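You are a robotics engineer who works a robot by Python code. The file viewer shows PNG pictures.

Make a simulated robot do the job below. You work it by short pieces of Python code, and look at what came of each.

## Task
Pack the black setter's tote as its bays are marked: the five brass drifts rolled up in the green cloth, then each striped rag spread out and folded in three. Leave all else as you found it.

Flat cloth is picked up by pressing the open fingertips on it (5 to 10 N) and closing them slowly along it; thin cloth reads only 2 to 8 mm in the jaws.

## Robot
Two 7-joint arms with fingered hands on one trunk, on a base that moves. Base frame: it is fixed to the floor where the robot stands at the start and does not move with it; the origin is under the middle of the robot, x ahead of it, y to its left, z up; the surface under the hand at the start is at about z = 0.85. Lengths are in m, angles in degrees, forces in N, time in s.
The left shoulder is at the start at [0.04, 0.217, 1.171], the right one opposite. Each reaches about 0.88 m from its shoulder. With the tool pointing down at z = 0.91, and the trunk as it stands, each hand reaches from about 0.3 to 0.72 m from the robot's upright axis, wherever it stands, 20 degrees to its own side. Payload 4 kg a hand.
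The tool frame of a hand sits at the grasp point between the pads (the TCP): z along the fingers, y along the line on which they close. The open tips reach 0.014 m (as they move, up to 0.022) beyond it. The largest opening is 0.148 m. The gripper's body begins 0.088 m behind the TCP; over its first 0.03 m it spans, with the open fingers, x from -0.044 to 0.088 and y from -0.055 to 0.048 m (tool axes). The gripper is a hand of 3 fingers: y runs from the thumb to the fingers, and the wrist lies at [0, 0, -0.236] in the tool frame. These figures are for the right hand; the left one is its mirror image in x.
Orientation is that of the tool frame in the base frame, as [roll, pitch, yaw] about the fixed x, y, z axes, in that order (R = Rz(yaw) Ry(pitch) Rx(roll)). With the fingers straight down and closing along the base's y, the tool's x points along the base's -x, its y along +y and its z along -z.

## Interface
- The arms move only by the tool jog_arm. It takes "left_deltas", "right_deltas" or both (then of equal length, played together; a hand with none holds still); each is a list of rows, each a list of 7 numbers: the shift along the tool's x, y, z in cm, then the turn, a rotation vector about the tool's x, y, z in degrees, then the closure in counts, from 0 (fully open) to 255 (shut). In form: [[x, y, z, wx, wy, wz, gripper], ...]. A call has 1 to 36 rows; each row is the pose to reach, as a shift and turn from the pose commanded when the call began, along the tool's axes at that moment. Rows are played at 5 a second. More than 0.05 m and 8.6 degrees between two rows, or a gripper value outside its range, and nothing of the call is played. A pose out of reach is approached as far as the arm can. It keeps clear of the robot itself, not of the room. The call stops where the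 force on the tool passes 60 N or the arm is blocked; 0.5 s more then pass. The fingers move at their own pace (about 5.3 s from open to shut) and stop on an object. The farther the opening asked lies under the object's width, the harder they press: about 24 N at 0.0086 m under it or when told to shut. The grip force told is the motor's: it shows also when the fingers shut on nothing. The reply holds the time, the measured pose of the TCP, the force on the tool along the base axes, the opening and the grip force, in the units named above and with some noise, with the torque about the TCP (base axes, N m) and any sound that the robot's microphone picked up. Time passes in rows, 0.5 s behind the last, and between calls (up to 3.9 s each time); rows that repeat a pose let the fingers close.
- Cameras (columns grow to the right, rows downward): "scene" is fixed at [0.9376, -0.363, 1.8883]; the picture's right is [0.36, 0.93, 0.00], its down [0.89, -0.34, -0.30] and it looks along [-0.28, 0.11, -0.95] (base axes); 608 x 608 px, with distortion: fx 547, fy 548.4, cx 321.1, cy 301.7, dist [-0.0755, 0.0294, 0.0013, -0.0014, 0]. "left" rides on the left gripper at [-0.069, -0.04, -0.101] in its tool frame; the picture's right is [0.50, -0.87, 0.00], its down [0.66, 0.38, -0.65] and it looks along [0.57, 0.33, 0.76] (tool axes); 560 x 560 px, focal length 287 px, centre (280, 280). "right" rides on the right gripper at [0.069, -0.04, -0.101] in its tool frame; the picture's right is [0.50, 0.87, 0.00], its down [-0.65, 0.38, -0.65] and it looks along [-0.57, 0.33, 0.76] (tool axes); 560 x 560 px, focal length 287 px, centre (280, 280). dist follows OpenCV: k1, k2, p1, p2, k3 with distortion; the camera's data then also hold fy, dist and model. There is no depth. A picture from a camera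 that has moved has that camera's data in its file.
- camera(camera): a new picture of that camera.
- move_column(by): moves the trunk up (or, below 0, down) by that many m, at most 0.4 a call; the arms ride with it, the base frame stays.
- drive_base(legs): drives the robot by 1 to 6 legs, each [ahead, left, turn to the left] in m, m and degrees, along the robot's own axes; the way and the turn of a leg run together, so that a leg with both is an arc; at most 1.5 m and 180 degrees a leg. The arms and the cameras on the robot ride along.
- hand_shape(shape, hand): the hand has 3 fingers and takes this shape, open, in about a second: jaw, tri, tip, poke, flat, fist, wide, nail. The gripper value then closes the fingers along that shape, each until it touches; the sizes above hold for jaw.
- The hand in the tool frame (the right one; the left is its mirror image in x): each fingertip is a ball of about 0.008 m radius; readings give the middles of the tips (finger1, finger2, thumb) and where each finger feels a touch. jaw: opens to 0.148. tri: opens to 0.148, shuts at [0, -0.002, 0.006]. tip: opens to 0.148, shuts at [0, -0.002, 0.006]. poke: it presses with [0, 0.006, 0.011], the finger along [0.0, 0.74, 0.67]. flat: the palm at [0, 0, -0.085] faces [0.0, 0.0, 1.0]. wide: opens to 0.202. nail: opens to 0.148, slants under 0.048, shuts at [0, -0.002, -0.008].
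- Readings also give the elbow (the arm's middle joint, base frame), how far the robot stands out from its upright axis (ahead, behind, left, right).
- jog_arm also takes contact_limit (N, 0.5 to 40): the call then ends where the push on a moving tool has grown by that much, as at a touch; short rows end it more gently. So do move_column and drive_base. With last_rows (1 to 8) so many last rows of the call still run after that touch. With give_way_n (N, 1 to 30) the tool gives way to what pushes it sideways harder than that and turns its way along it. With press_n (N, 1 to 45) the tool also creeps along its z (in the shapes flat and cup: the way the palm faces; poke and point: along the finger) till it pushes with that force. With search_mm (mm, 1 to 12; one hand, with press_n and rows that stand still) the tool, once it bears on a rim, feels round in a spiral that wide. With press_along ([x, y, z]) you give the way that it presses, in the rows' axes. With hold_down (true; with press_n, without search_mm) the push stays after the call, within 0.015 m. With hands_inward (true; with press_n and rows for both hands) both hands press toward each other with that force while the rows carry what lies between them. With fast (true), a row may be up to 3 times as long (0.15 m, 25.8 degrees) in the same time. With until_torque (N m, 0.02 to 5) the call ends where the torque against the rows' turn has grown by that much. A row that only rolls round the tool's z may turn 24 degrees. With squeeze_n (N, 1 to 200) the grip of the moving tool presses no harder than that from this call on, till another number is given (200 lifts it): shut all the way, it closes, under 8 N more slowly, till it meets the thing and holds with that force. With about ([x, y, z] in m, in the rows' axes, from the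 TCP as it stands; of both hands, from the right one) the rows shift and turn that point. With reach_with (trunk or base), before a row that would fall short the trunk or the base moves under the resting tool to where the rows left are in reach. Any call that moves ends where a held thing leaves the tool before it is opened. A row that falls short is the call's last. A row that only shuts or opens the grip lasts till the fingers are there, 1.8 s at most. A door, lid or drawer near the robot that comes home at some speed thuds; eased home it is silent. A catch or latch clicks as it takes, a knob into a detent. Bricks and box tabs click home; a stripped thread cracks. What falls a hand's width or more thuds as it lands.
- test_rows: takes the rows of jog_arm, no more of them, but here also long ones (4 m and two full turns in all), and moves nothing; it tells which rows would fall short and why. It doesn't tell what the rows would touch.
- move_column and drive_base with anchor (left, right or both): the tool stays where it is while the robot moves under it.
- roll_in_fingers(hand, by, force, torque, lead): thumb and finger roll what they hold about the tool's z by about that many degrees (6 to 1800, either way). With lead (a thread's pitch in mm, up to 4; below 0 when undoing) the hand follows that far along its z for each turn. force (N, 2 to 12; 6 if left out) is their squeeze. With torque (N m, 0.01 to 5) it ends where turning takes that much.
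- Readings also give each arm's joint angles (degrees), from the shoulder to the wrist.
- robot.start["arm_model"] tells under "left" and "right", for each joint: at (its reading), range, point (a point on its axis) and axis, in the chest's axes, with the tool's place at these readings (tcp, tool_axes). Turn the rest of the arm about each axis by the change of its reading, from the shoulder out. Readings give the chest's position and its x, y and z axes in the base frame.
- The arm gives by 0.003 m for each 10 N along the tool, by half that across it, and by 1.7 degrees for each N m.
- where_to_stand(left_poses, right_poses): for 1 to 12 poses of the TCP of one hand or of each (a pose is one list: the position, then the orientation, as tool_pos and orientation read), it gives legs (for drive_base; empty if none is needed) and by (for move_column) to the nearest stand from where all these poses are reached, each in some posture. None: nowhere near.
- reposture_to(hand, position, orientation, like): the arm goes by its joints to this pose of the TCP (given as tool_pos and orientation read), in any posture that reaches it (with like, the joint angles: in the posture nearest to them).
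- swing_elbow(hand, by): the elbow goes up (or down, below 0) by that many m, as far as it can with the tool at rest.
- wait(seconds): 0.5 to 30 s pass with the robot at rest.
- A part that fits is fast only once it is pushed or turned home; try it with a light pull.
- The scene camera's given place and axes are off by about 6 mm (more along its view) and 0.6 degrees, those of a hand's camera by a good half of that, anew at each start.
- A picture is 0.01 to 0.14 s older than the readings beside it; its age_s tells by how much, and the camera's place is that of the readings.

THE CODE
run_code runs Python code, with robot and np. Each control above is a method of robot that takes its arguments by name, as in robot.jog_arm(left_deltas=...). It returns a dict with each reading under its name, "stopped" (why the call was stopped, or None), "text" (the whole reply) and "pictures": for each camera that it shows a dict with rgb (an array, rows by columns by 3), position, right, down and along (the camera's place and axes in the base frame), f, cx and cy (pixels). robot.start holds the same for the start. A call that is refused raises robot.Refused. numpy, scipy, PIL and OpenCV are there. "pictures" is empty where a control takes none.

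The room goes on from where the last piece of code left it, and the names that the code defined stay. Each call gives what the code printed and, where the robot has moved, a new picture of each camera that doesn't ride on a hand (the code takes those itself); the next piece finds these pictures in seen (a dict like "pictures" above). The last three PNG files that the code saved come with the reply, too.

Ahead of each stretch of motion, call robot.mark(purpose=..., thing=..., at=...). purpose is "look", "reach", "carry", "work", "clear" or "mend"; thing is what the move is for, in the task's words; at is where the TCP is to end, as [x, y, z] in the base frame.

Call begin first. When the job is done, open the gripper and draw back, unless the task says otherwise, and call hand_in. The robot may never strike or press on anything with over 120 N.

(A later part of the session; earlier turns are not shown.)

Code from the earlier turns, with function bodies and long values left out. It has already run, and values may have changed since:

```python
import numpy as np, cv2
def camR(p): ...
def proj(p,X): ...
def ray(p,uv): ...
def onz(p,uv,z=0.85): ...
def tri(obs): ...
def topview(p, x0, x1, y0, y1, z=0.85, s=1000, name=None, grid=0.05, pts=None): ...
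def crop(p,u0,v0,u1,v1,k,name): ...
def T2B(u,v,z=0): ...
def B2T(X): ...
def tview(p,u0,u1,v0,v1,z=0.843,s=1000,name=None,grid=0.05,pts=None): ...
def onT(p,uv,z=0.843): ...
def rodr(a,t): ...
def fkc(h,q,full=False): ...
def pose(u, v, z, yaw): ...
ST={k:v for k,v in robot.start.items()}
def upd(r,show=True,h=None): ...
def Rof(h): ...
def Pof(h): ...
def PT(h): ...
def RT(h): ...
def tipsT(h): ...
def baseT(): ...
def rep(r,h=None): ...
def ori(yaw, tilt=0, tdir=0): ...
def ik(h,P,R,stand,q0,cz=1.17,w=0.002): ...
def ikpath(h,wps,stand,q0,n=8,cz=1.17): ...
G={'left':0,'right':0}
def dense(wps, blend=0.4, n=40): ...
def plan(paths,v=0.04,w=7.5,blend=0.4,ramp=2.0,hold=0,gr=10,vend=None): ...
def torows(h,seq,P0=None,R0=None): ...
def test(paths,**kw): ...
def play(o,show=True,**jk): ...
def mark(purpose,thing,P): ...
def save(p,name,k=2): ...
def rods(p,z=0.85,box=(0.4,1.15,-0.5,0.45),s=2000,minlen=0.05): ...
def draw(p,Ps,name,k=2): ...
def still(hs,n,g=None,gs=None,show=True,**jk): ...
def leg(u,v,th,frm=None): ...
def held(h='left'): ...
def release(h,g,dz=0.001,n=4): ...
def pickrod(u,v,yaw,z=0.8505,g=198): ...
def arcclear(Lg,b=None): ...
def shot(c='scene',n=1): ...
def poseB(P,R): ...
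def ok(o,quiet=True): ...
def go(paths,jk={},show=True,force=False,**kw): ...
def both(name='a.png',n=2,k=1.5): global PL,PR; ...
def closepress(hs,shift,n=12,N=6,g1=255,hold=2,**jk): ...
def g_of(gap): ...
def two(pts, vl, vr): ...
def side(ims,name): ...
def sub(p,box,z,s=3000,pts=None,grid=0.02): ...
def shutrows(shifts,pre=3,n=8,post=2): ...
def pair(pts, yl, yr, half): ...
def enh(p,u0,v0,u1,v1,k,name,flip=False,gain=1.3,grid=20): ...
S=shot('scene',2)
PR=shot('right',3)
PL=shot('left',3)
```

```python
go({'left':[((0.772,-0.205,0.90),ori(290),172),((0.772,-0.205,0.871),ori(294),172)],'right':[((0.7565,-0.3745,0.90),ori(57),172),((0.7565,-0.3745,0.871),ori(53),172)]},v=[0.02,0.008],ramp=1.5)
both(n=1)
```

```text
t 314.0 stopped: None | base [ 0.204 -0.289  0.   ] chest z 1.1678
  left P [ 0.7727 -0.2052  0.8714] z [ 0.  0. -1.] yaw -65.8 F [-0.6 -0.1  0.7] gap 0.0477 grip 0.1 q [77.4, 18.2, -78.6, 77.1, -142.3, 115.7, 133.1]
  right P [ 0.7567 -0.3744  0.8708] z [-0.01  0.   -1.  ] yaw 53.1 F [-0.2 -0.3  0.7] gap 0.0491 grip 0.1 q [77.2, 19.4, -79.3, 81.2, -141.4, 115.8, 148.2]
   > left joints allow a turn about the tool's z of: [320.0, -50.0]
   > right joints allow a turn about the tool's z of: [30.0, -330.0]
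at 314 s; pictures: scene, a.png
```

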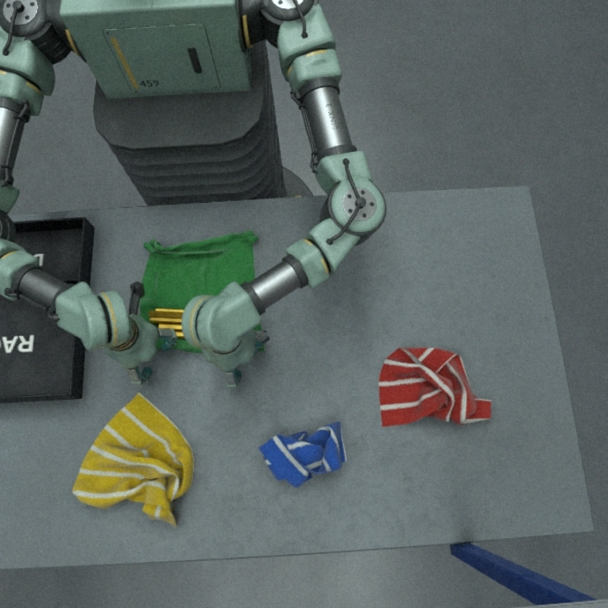

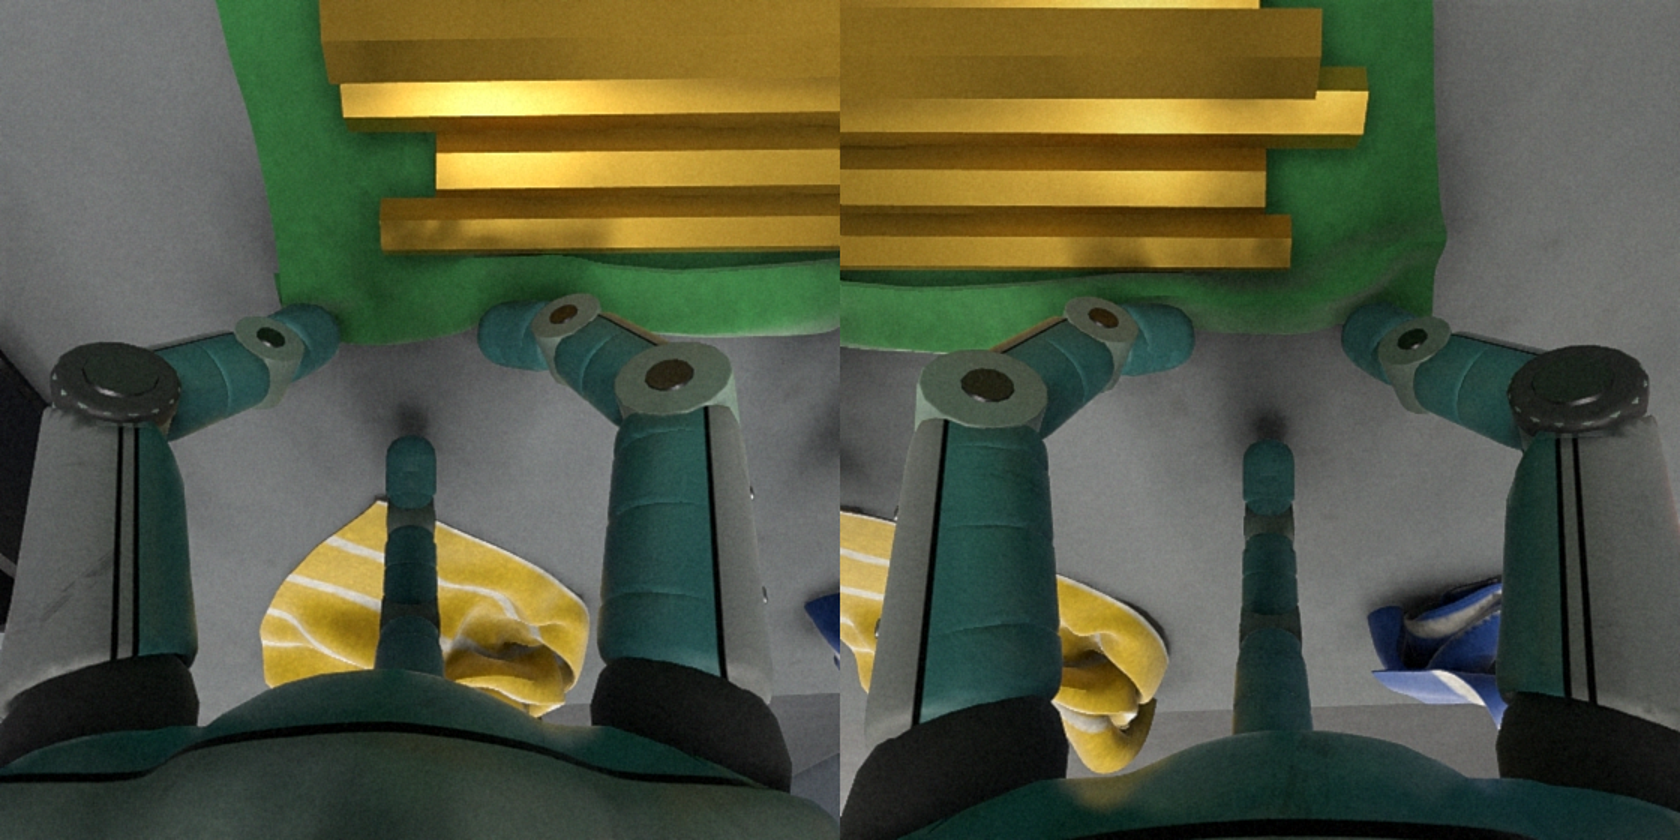

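```python
o={}
for h,d in (('left',(0.030,-0.002,0)),('right',(0.030,-0.003,0))):
    P=PT(h);R=RT(h);P0=P.copy();P0[2]=0.868
    o[h]=[(P0,R,172)]*2+[(P0+np.array(d)*f,R,172) for f in np.arange(1,9)/8]
play(o,press_n=4)
both(n=1)
```

```text
t 316.7 stopped: None | base [ 0.204 -0.289  0.   ] chest z 1.1678
  left P [ 0.8024 -0.2077  0.8657] z [ 0.  0. -1.] yaw -65.8 F [-1. -0.  2.] gap 0.0477 grip 0.0 q [78.1, 14.3, -78.9, 66.1, -141.2, 113.0, 127.7]
  right P [ 0.7862 -0.3772  0.8646] z [-0. -0. -1.] yaw 52.7 F [-1.4  0.1  3.2] gap 0.0488 grip 0.0 q [77.7, 16.7, -79.6, 71.8, -140.7, 113.3, 143.5]
   > left_touch: [[-0.0279, 0.0144, 0.0152], [0.0282, 0.0154, 0.0151], -]
   > left joints allow a turn about the tool's z of: [310.0, -50.0]
   > right joints allow a turn about the tool's z of: [40.0, -320.0]
at 317 s; pictures: scene, a.png
```

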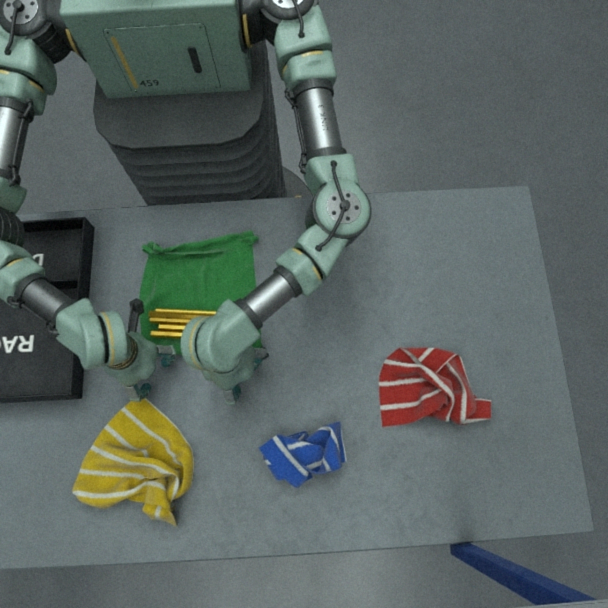

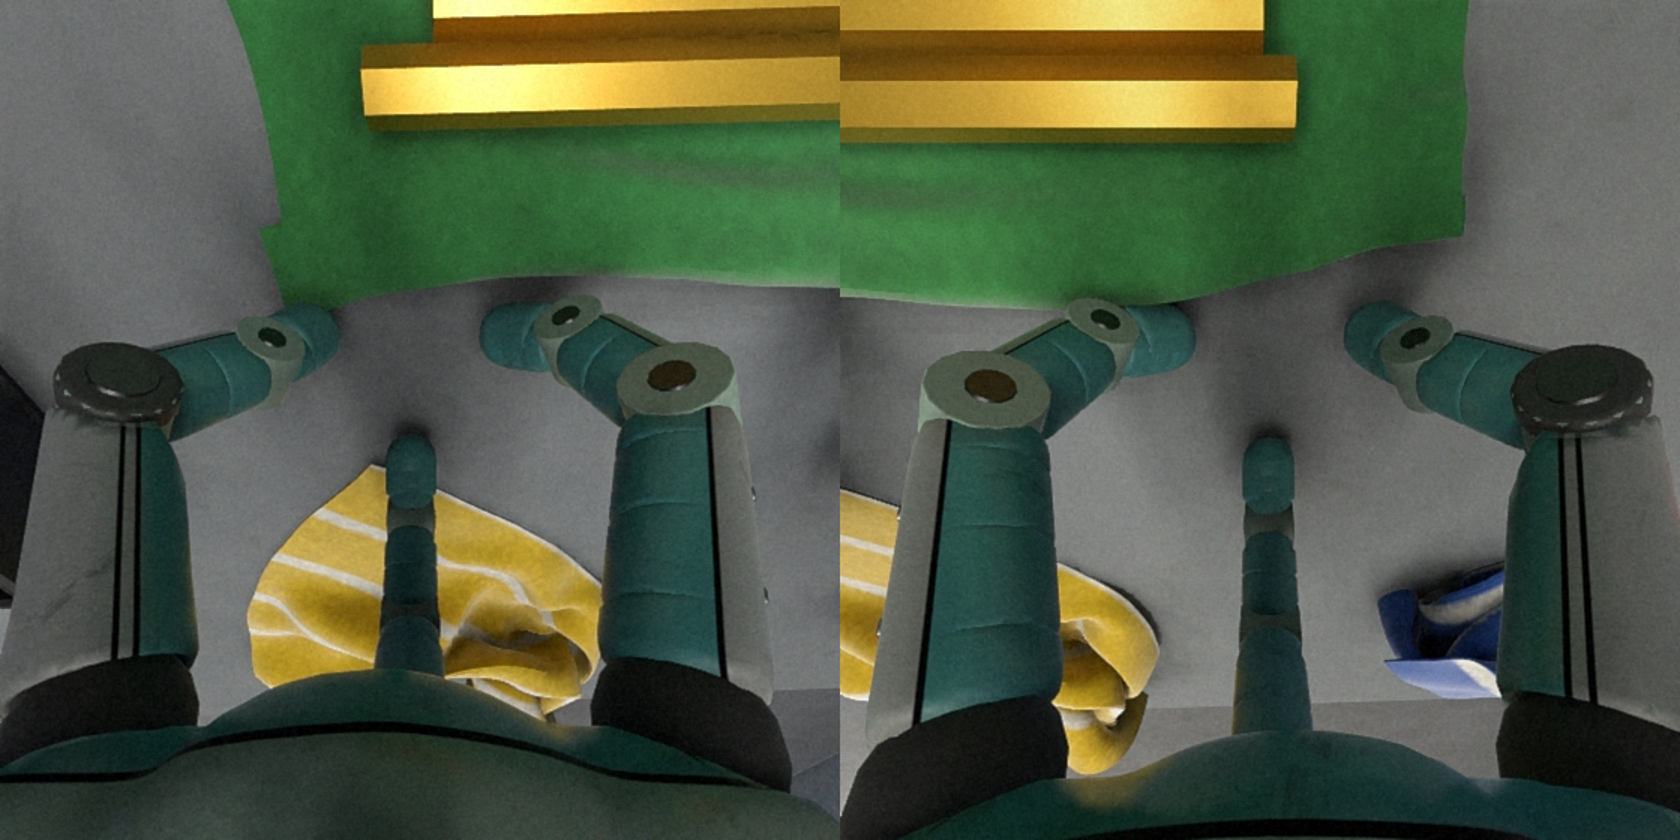

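```python
side([sub(PR,(0.68,0.83,-0.45,-0.28),0.855,s=4000,pts=tipsT('right')),sub(PL,(0.68,0.83,-0.30,-0.13),0.855,s=4000,pts=tipsT('left'))],'a.png')
S=shot('scene',3);tview(S,0.46,0.72,-0.46,-0.12,z=0.855,s=4000,name='c.png',grid=0.02)
```

```text
at 317 s; pictures: a.png, c.png
```

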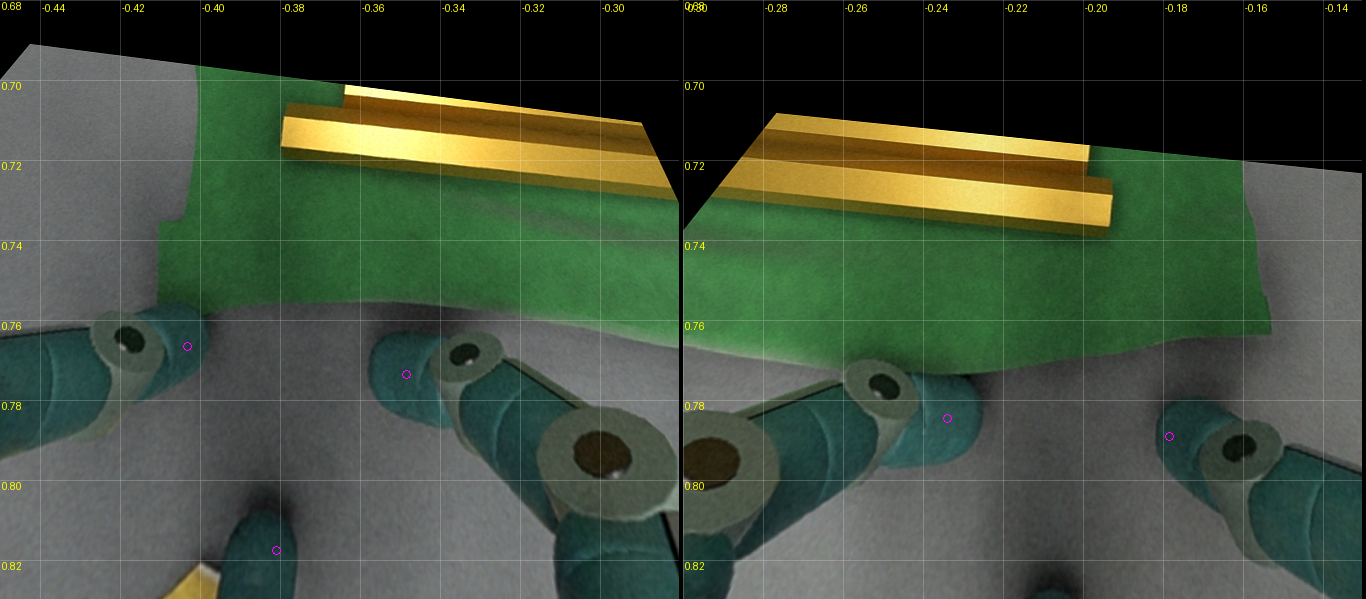

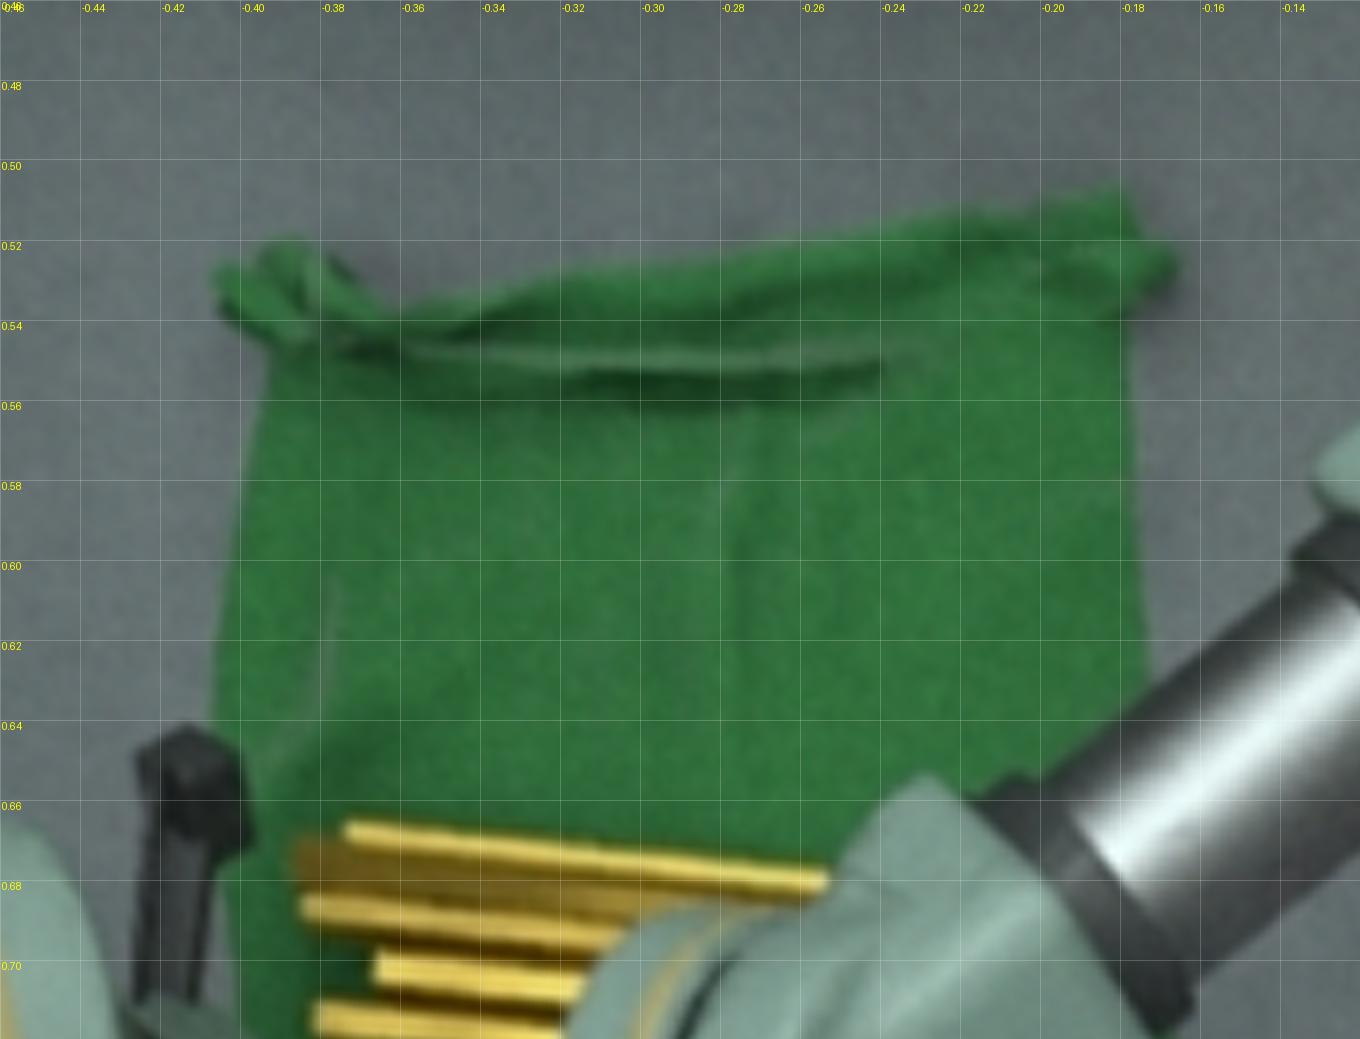

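```python
def up(h,dz): P=PT(h);return (P+[0,0,dz],RT(h),G[h])
go({'left':[up('left',0.016),((0.7715,-0.189,0.882),ori(305),186),((0.7715,-0.189,0.869),ori(305),186)],'right':[up('right',0.016),((0.7615,-0.378,0.882),ori(61),186),((0.7615,-0.378,0.869),ori(61),186)]},v=[0.01,0.015,0.006],ramp=1,blend=0.3,show=False)
print(tipsT('left').round(3),tipsT('right').round(3))
o=shutrows({'left':(-0.008,-0.011,0),'right':(-0.008,0.011,0)},n=7)
play(o,press_n=9)
print(ST['left_fingertips'],ST['right_fingertips'])
both(n=1)
```

```text
[[ 0.759 -0.214  0.863]
 [ 0.8   -0.185  0.863]
 [ 0.756 -0.165  0.862]] [[ 0.748 -0.354  0.861]
 [ 0.79  -0.376  0.861]
 [ 0.749 -0.403  0.862]]
t 321.7 stopped: None | base [ 0.204 -0.289  0.   ] chest z 1.1678
  left P [ 0.7642 -0.2001  0.8668] z [ 0.01  0.   -1.  ] yaw -55.2 F [-0.5  0.9  9.7] gap 0.0003 grip 23.6 q [75.7, 19.4, -77.1, 79.7, -144.3, 116.7, 144.0]
  right P [ 0.7538 -0.3664  0.8641] z [ 0. -0. -1.] yaw 61.2 F [ 0.5 -0.6  6.4] gap 0.0009 grip 23.9 q [77.2, 18.7, -80.8, 81.2, -140.4, 113.6, 142.3]
   > left_mean force: [0.47, 0.68, 10.43]
   > left_touch: [-, [0.0047, 0.0037, 0.0158], -]
   > right_mean force: [0.42, -0.81, 7.63]
   > left joints allow a turn about the tool's z of: [330.0, -40.0]
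   > right joints allow a turn about the tool's z of: [40.0, -330.0]
[[-0.0095, 0.0051, 0.0063], [0.0056, 0.0032, 0.0063], [0.0001, -0.0083, 0.0053]] [[0.0055, 0.0031, 0.0038], [-0.0028, 0.0011, 0.0064], [-0.0002, -0.008, 0.0051]]
at 322 s; pictures: scene, a.png
```

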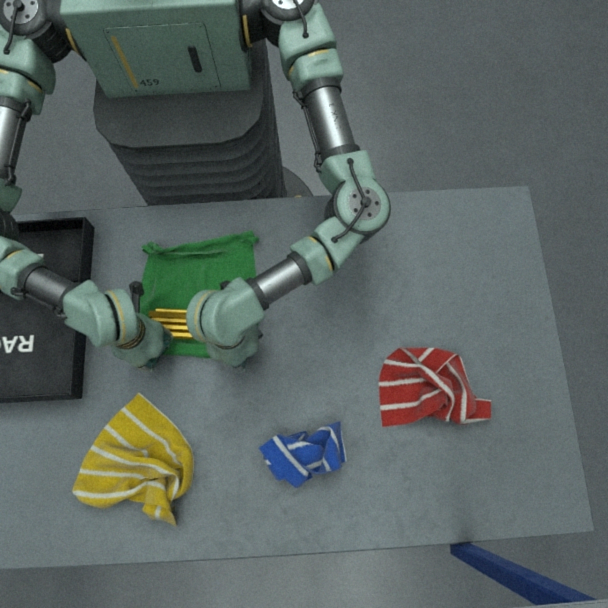

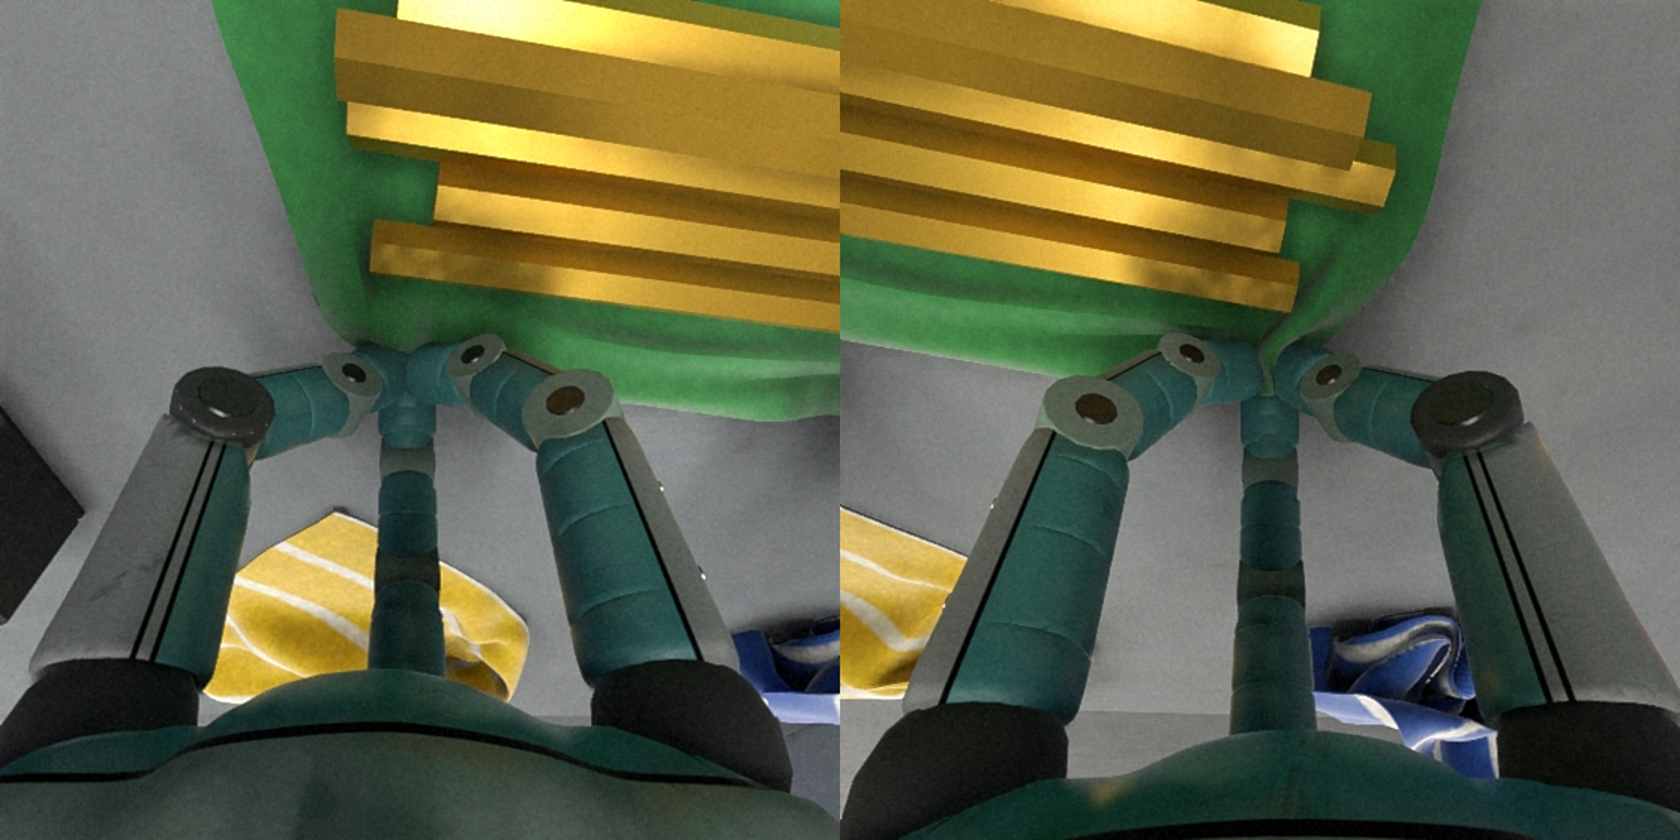

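```python
mark('work','green cloth',(0.62,-0.285,0.875))
go({'left':[((0.760,-0.200,0.894),ori(300),255)],'right':[((0.749,-0.3665,0.893),ori(64),255)]},v=0.006,ramp=1.5)
both(n=1)
```

```text
t 323.8 stopped: None | base [ 0.204 -0.289  0.   ] chest z 1.1678
  left P [ 0.7601 -0.1991  0.8892] z [-0. -0. -1.] yaw -59.9 F [-1.2 -0.2 -0.8] gap 0.0003 grip 23.7 q [78.4, 20.3, -77.8, 81.9, -142.2, 118.5, 140.1]
  right P [ 0.7493 -0.3671  0.8897] z [-0. -0. -1.] yaw 63.9 F [ 0.2 -0.5  0.3] gap 0.001 grip 3.0 q [80.1, 19.5, -81.0, 83.7, -138.7, 115.9, 140.4]
   > left joints allow a turn about the tool's z of: [320.0, -40.0]
   > right joints allow a turn about the tool's z of: [50.0, -320.0]
at 324 s; pictures: scene, a.png
```

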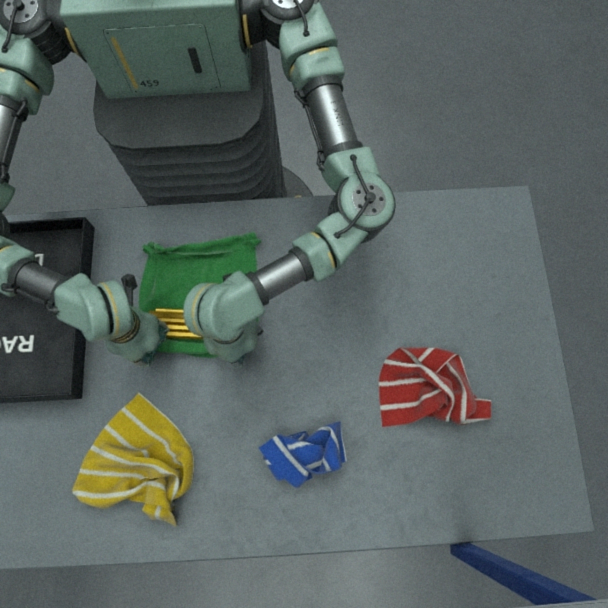

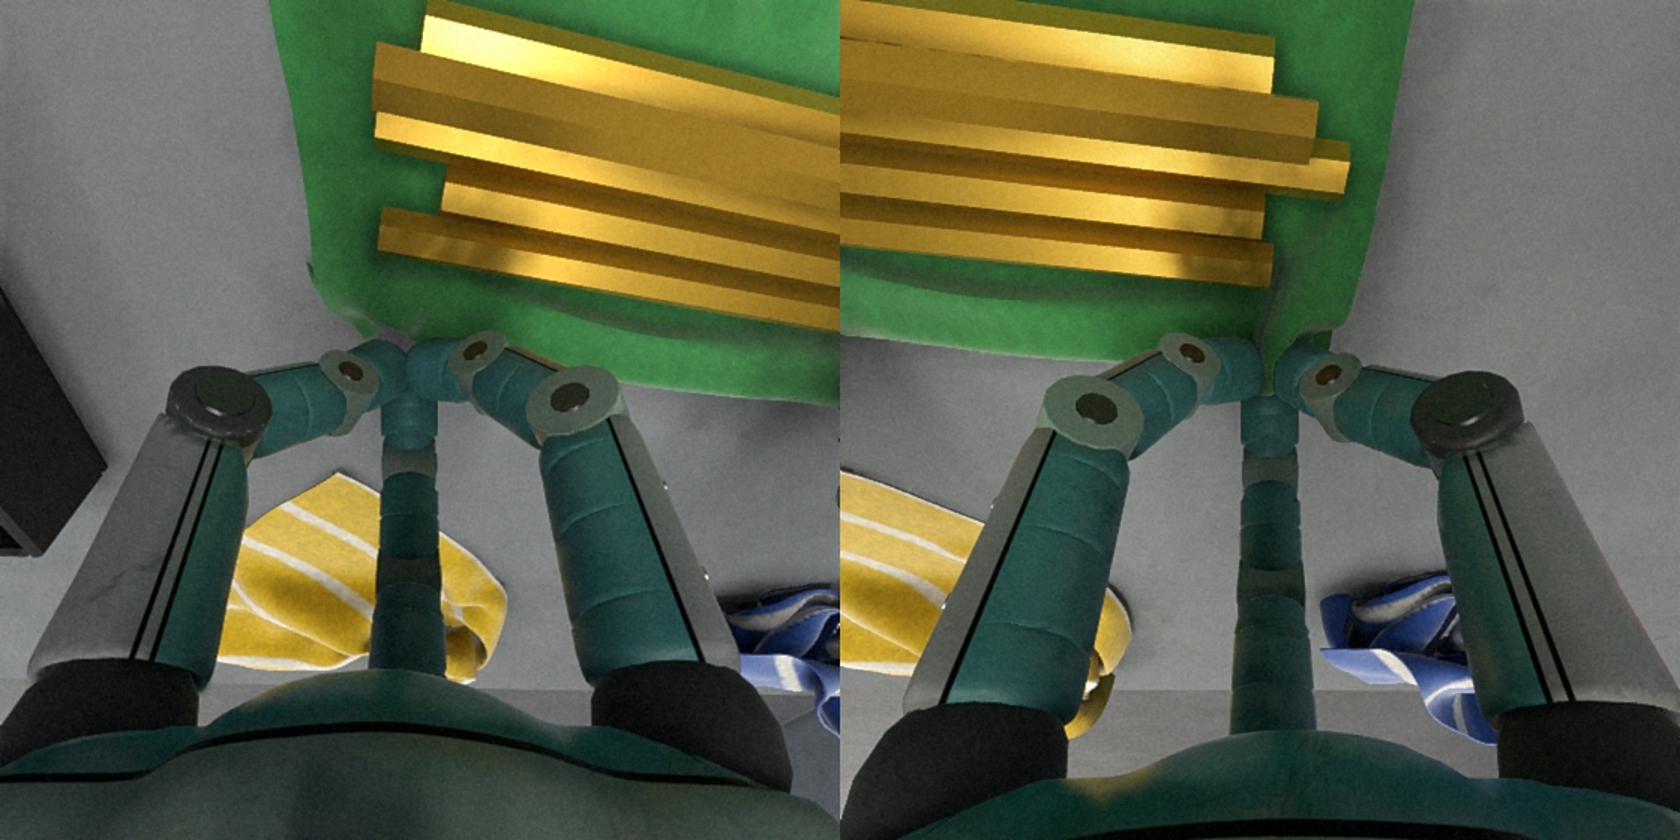

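```python
side([sub(PR,(0.66,0.81,-0.45,-0.26),0.855,s=4000,pts=tipsT('right'))],'a.png')
mark('mend','green cloth',(0.747,-0.365,0.866))
go({'right':[((0.752,-0.367,0.905),ori(120),190),((0.750,-0.366,0.89),ori(174),183)]},v=0.02,ramp=1.5)
PR=shot('right',1);save(PR,'b.png');side([sub(PR,(0.66,0.81,-0.45,-0.26),0.855,s=4000,pts=tipsT('right'))],'c.png')
```

```text
t 327.8 stopped: None | base [ 0.204 -0.289  0.   ] chest z 1.1678
  right P [ 0.7495 -0.3658  0.8904] z [-0. -0. -1.] yaw 174.0 F [ 0.2 -0.6  0.8] gap 0.0423 grip 0.0 q [89.7, 19.4, -96.8, 83.5, -120.5, 100.0, 39.0]
   > right joints allow a turn about the tool's z of: [160.0, -210.0]
at 328 s; pictures: scene, a.png, b.png, c.png
```

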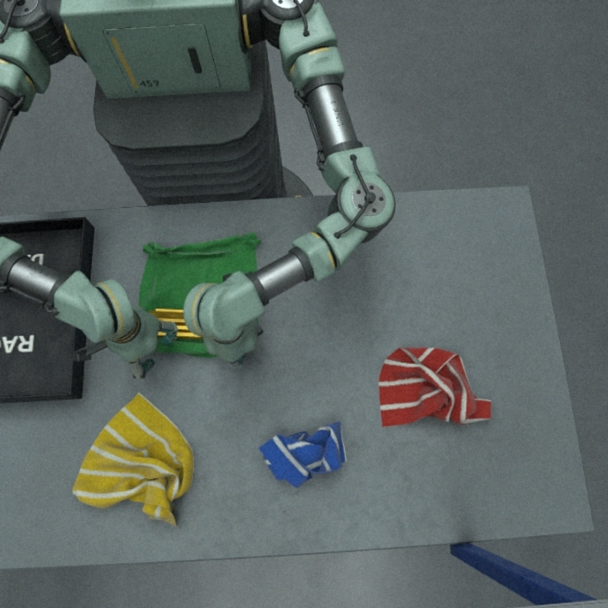

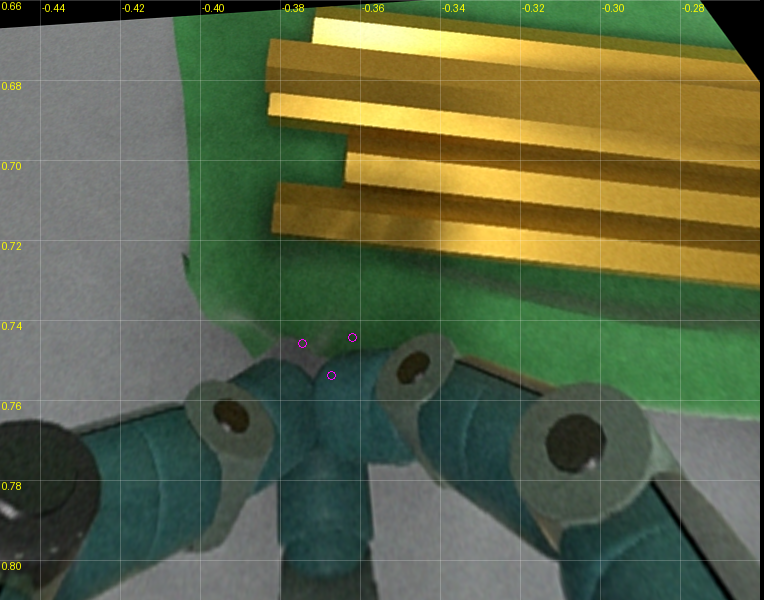

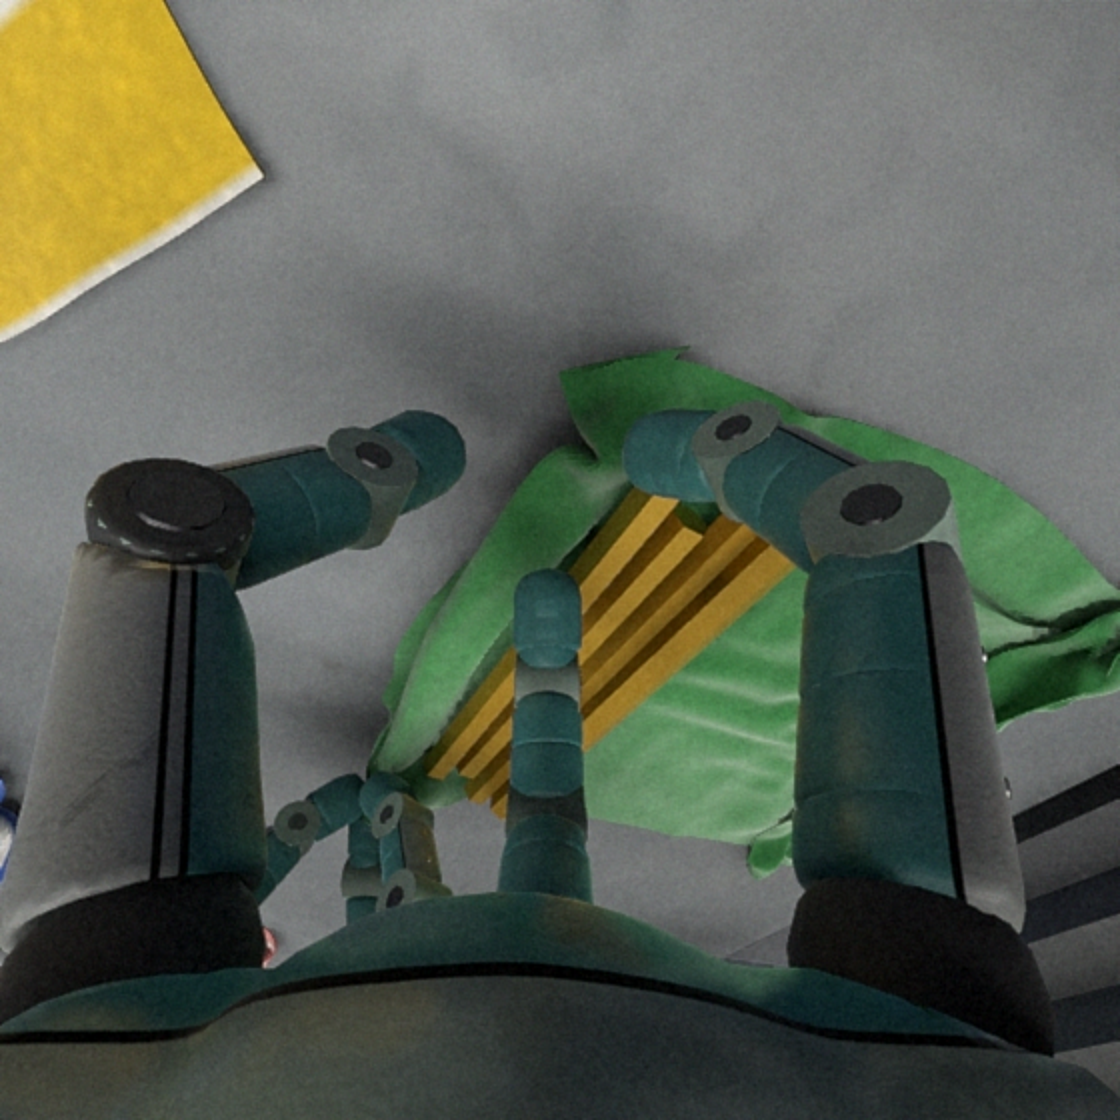

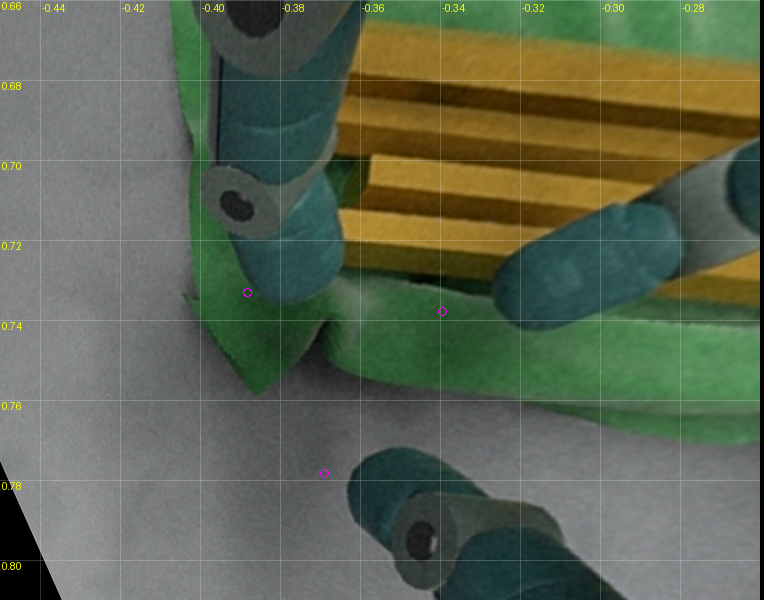

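```python
go({'right':[((0.750,-0.366,0.869),ori(174),183)]},v=0.008,ramp=1,show=False)
play(shutrows({'right':(-0.007,0,0)},n=7),press_n=8)
print(ST['right_fingertips'])
go({'right':[((0.745,-0.367,0.894),ori(174),255)]},v=0.006,ramp=1.5)
both(n=1)
```

```text
t 332.0 stopped: None | base [ 0.204 -0.289  0.   ] chest z 1.1678
  right P [ 0.744  -0.3654  0.8651] z [ 0.01  0.   -1.  ] yaw 174.2 F [-0.1  1.1  5.2] gap 0.0 grip 24.0 q [87.0, 19.8, -97.2, 84.8, -122.3, 97.4, 41.2]
   > left_mean force: [-1.56, -1.29, -1.07]
   > right_mean force: [0.59, 0.45, 7.46]
   > right joints allow a turn about the tool's z of: [150.0, -220.0]
[[0.0064, 0.0065, 0.0061], [-0.0116, 0.0055, 0.0045], [-0.0002, -0.004, 0.0062]]
t 334.0 stopped: None | base [ 0.204 -0.289  0.   ] chest z 1.1678
  right P [ 0.7439 -0.367   0.8902] z [ 0.  0. -1.] yaw 174.2 F [-0.8  2.5 -1. ] gap 0.0 grip 24.0 q [89.7, 20.3, -96.8, 85.7, -120.9, 99.6, 40.5]
   > right joints allow a turn about the tool's z of: [150.0, -210.0]
at 334 s; pictures: scene, a.png
```

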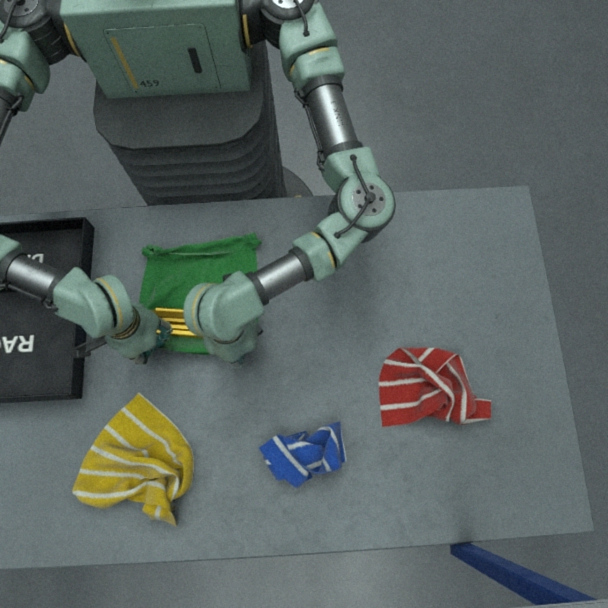

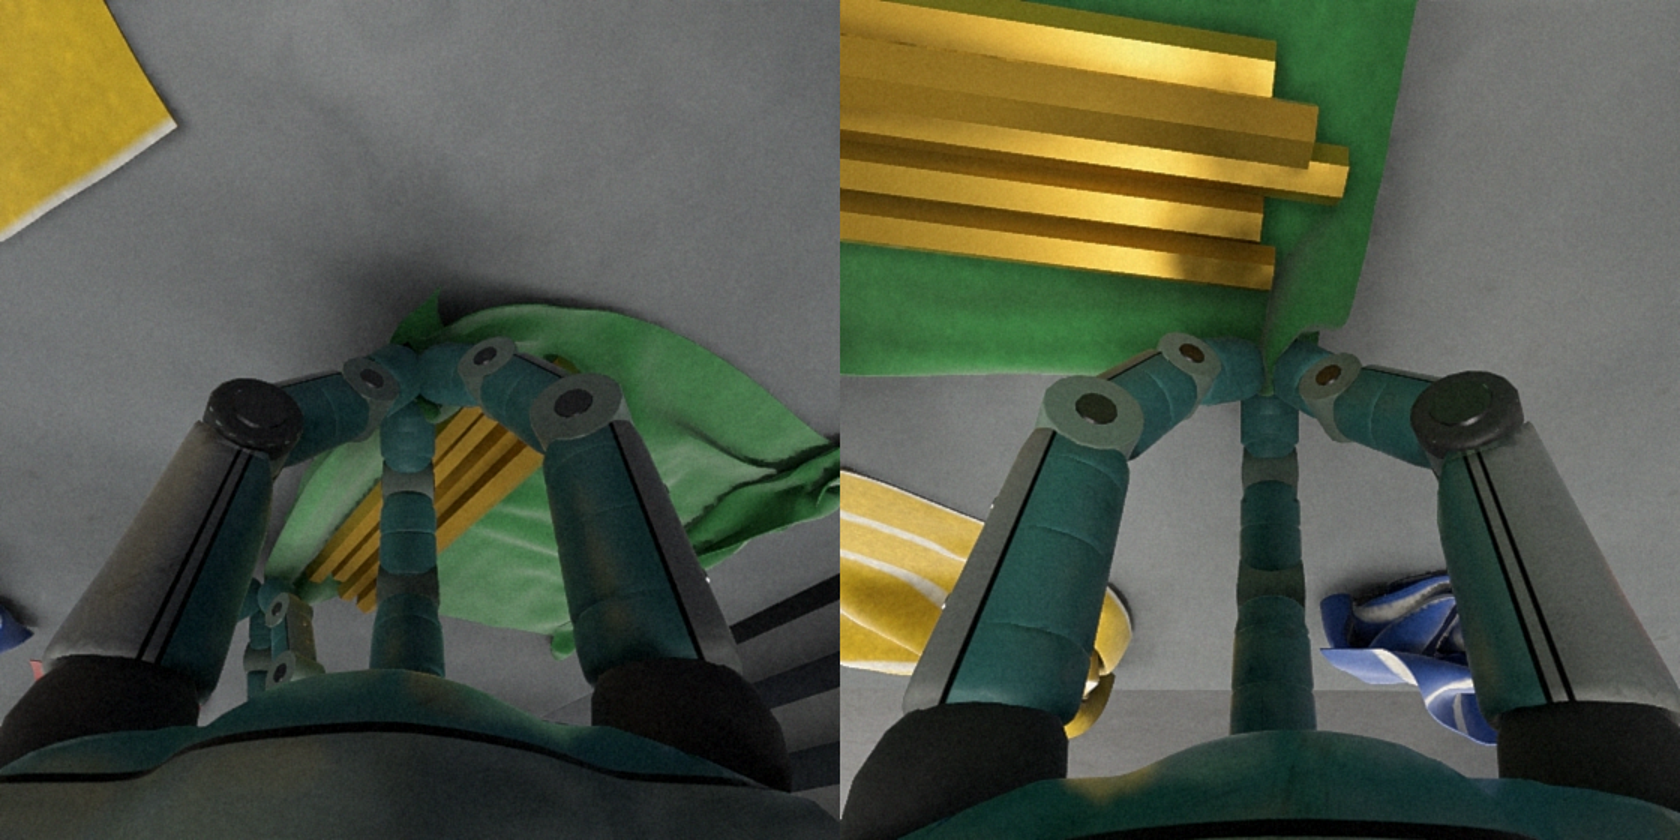

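```python
print(PT('left'),PT('right'),baseT())
both('a.png',3)
p=shot('scene',5)
tview(p,0.42,0.9,-0.55,-0.05,z=0.86,s=2000,name='b.png')
```

```text
[ 0.76016968 -0.19938044  0.8894    ] [ 0.74390555 -0.36704656  0.8902    ] [ 0.20362973 -0.2893739   0.        ]
at 334 s; pictures: a.png, b.png
```

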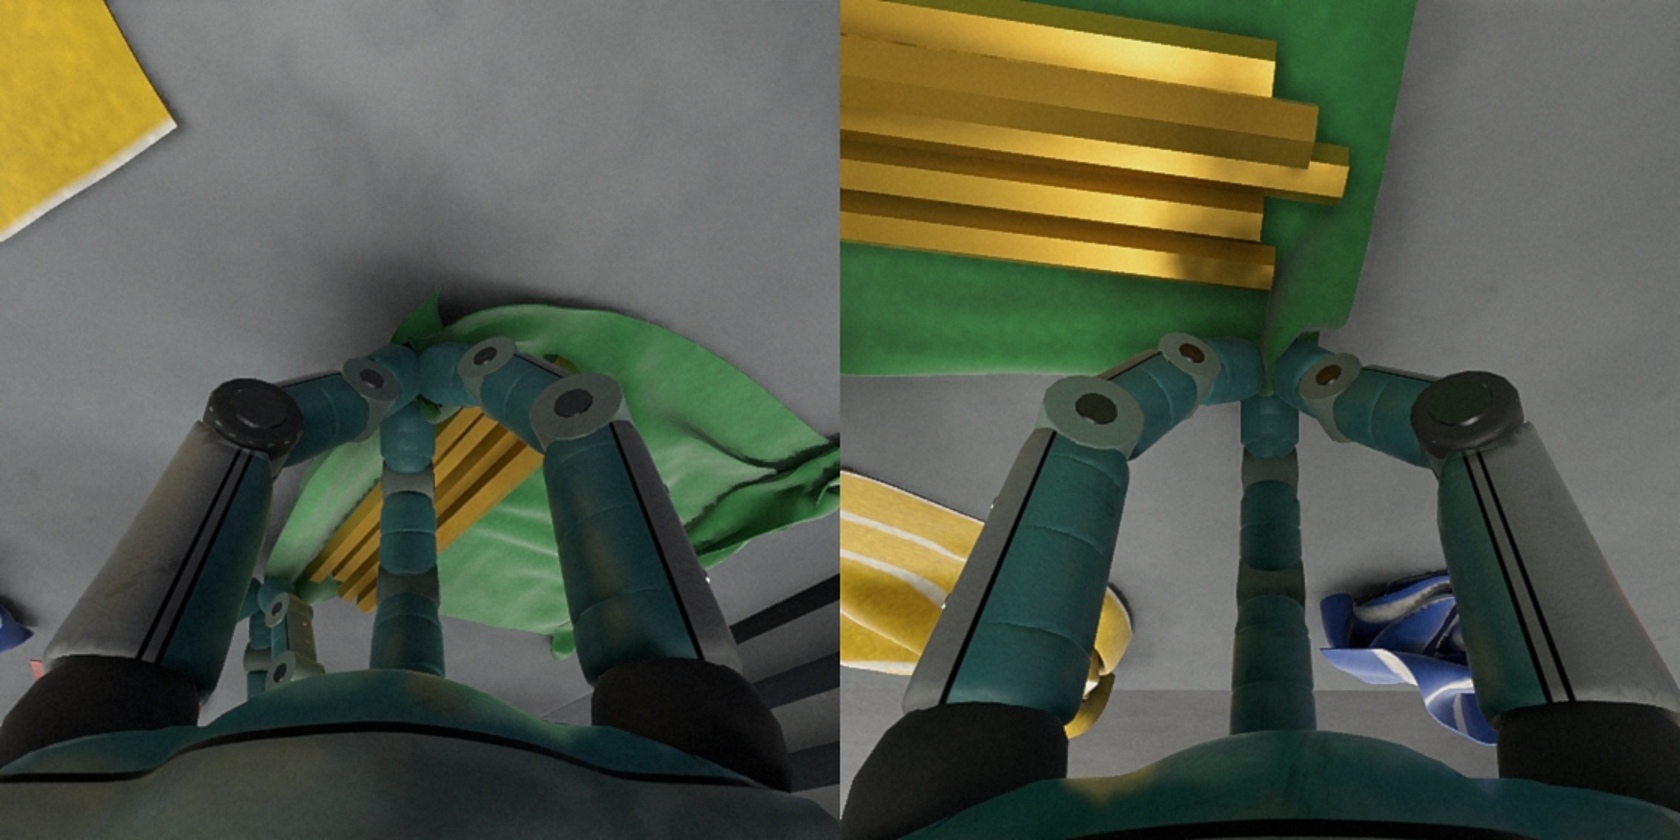

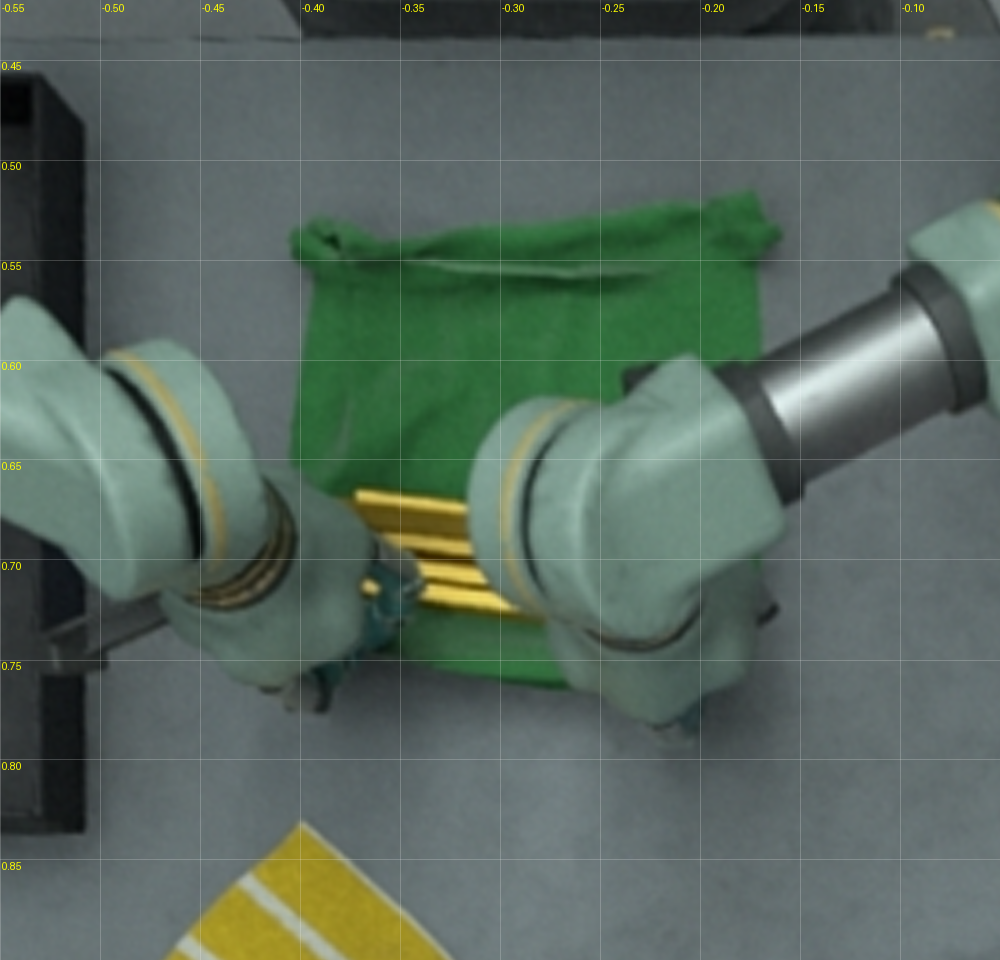

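```python
mark('work','green cloth',(0.63,-0.283,0.88))
go({'left':[((0.752,-0.200,0.903),ori(296,2,0),255),((0.715,-0.201,0.908),ori(290,8,0),255)],
    'right':[((0.738,-0.366,0.903),ori(175,2,0),255),((0.705,-0.366,0.908),ori(177,8,0),255)]},v=0.012,ramp=1.5)
both('a.png',3)
print(ST['text'])
```

```text
t 335.9 stopped: None | base [ 0.204 -0.289  0.   ] chest z 1.1678
  left P [ 0.715  -0.2012  0.9082] z [ 0.14 -0.   -0.99] yaw -70.3 F [ 0.  -1.1 -0.7] gap 0.0003 grip 23.9 q [78.9, 25.7, -78.8, 102.9, -146.5, 118.6, 144.7]
  right P [ 0.7052 -0.3667  0.9088] z [ 0.13 -0.   -0.99] yaw 176.7 F [ 0.6  0.9 -0.4] gap 0.0 grip 24.0 q [91.7, 24.7, -96.7, 104.0, -128.3, 99.1, 52.8]
   > left joints allow a turn about the tool's z of: [340.0, -40.0]
   > right joints allow a turn about the tool's z of: [140.0, -230.0]
clock: 335.9
left_tool_pos: [0.6207, -0.408, 0.9082]
left_orientation: [177.2, -7.5, 2.5]
left_wrist_force: [-0.3, -1.1, -0.7]
left_ft_torque: [-0.01, -0.03, -0.01]
left_finger_gap: 0.0003
left_grip_force: 23.9
left_shape: jaw
left_fingertips: [[-0.0095, 0.0051, 0.0063], [0.0063, 0.0025, 0.0072], [0.0001, -0.0076, 0.0054]]
left_joint angles: [78.9, 25.7, -78.8, 102.9, -146.5, 118.6, 144.7]
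left_elbow: [0.571, -0.119, 1.109]
right_tool_pos: [0.5613, -0.5628, 0.9088]
right_orientation: [-172.3, 0.3, -110.9]
right_wrist_force: [0.8, 0.7, -0.4]
right_ft_torque: [0.08, 0.0, 0.02]
right_finger_gap: 0.0
right_grip_force: 24.0
right_shape: jaw
right_fingertips: [[0.006, 0.0076, 0.0047], [-0.0116, 0.0055, 0.0045], [-0.0002, -0.004, 0.0062]]
right_joint angles: [91.7, 24.7, -96.7, 104.0, -128.3, 99.1, 52.8]
right_elbow: [0.367, -0.779, 1.176]
left joints allow a turn about the tool's z of: [340.0, -40.0]
right joints allow a turn about the tool's z of: [140.0, -230.0]
trunk travel left (down, up): [-0.34, 0.166]
robot x, y, heading: [0.1066, -0.3374, -17.6]
stands out: [0.56, 0.28, 0.41, 0.4]
chest position: [0.1115, -0.3376, 1.1678]
chest axes: [[0.9519, -0.3063, -0.0052], [0.3063, 0.9519, 0.0], [0.005, -0.0016, 1.0]]
at 337 s; pictures: scene, a.png
```

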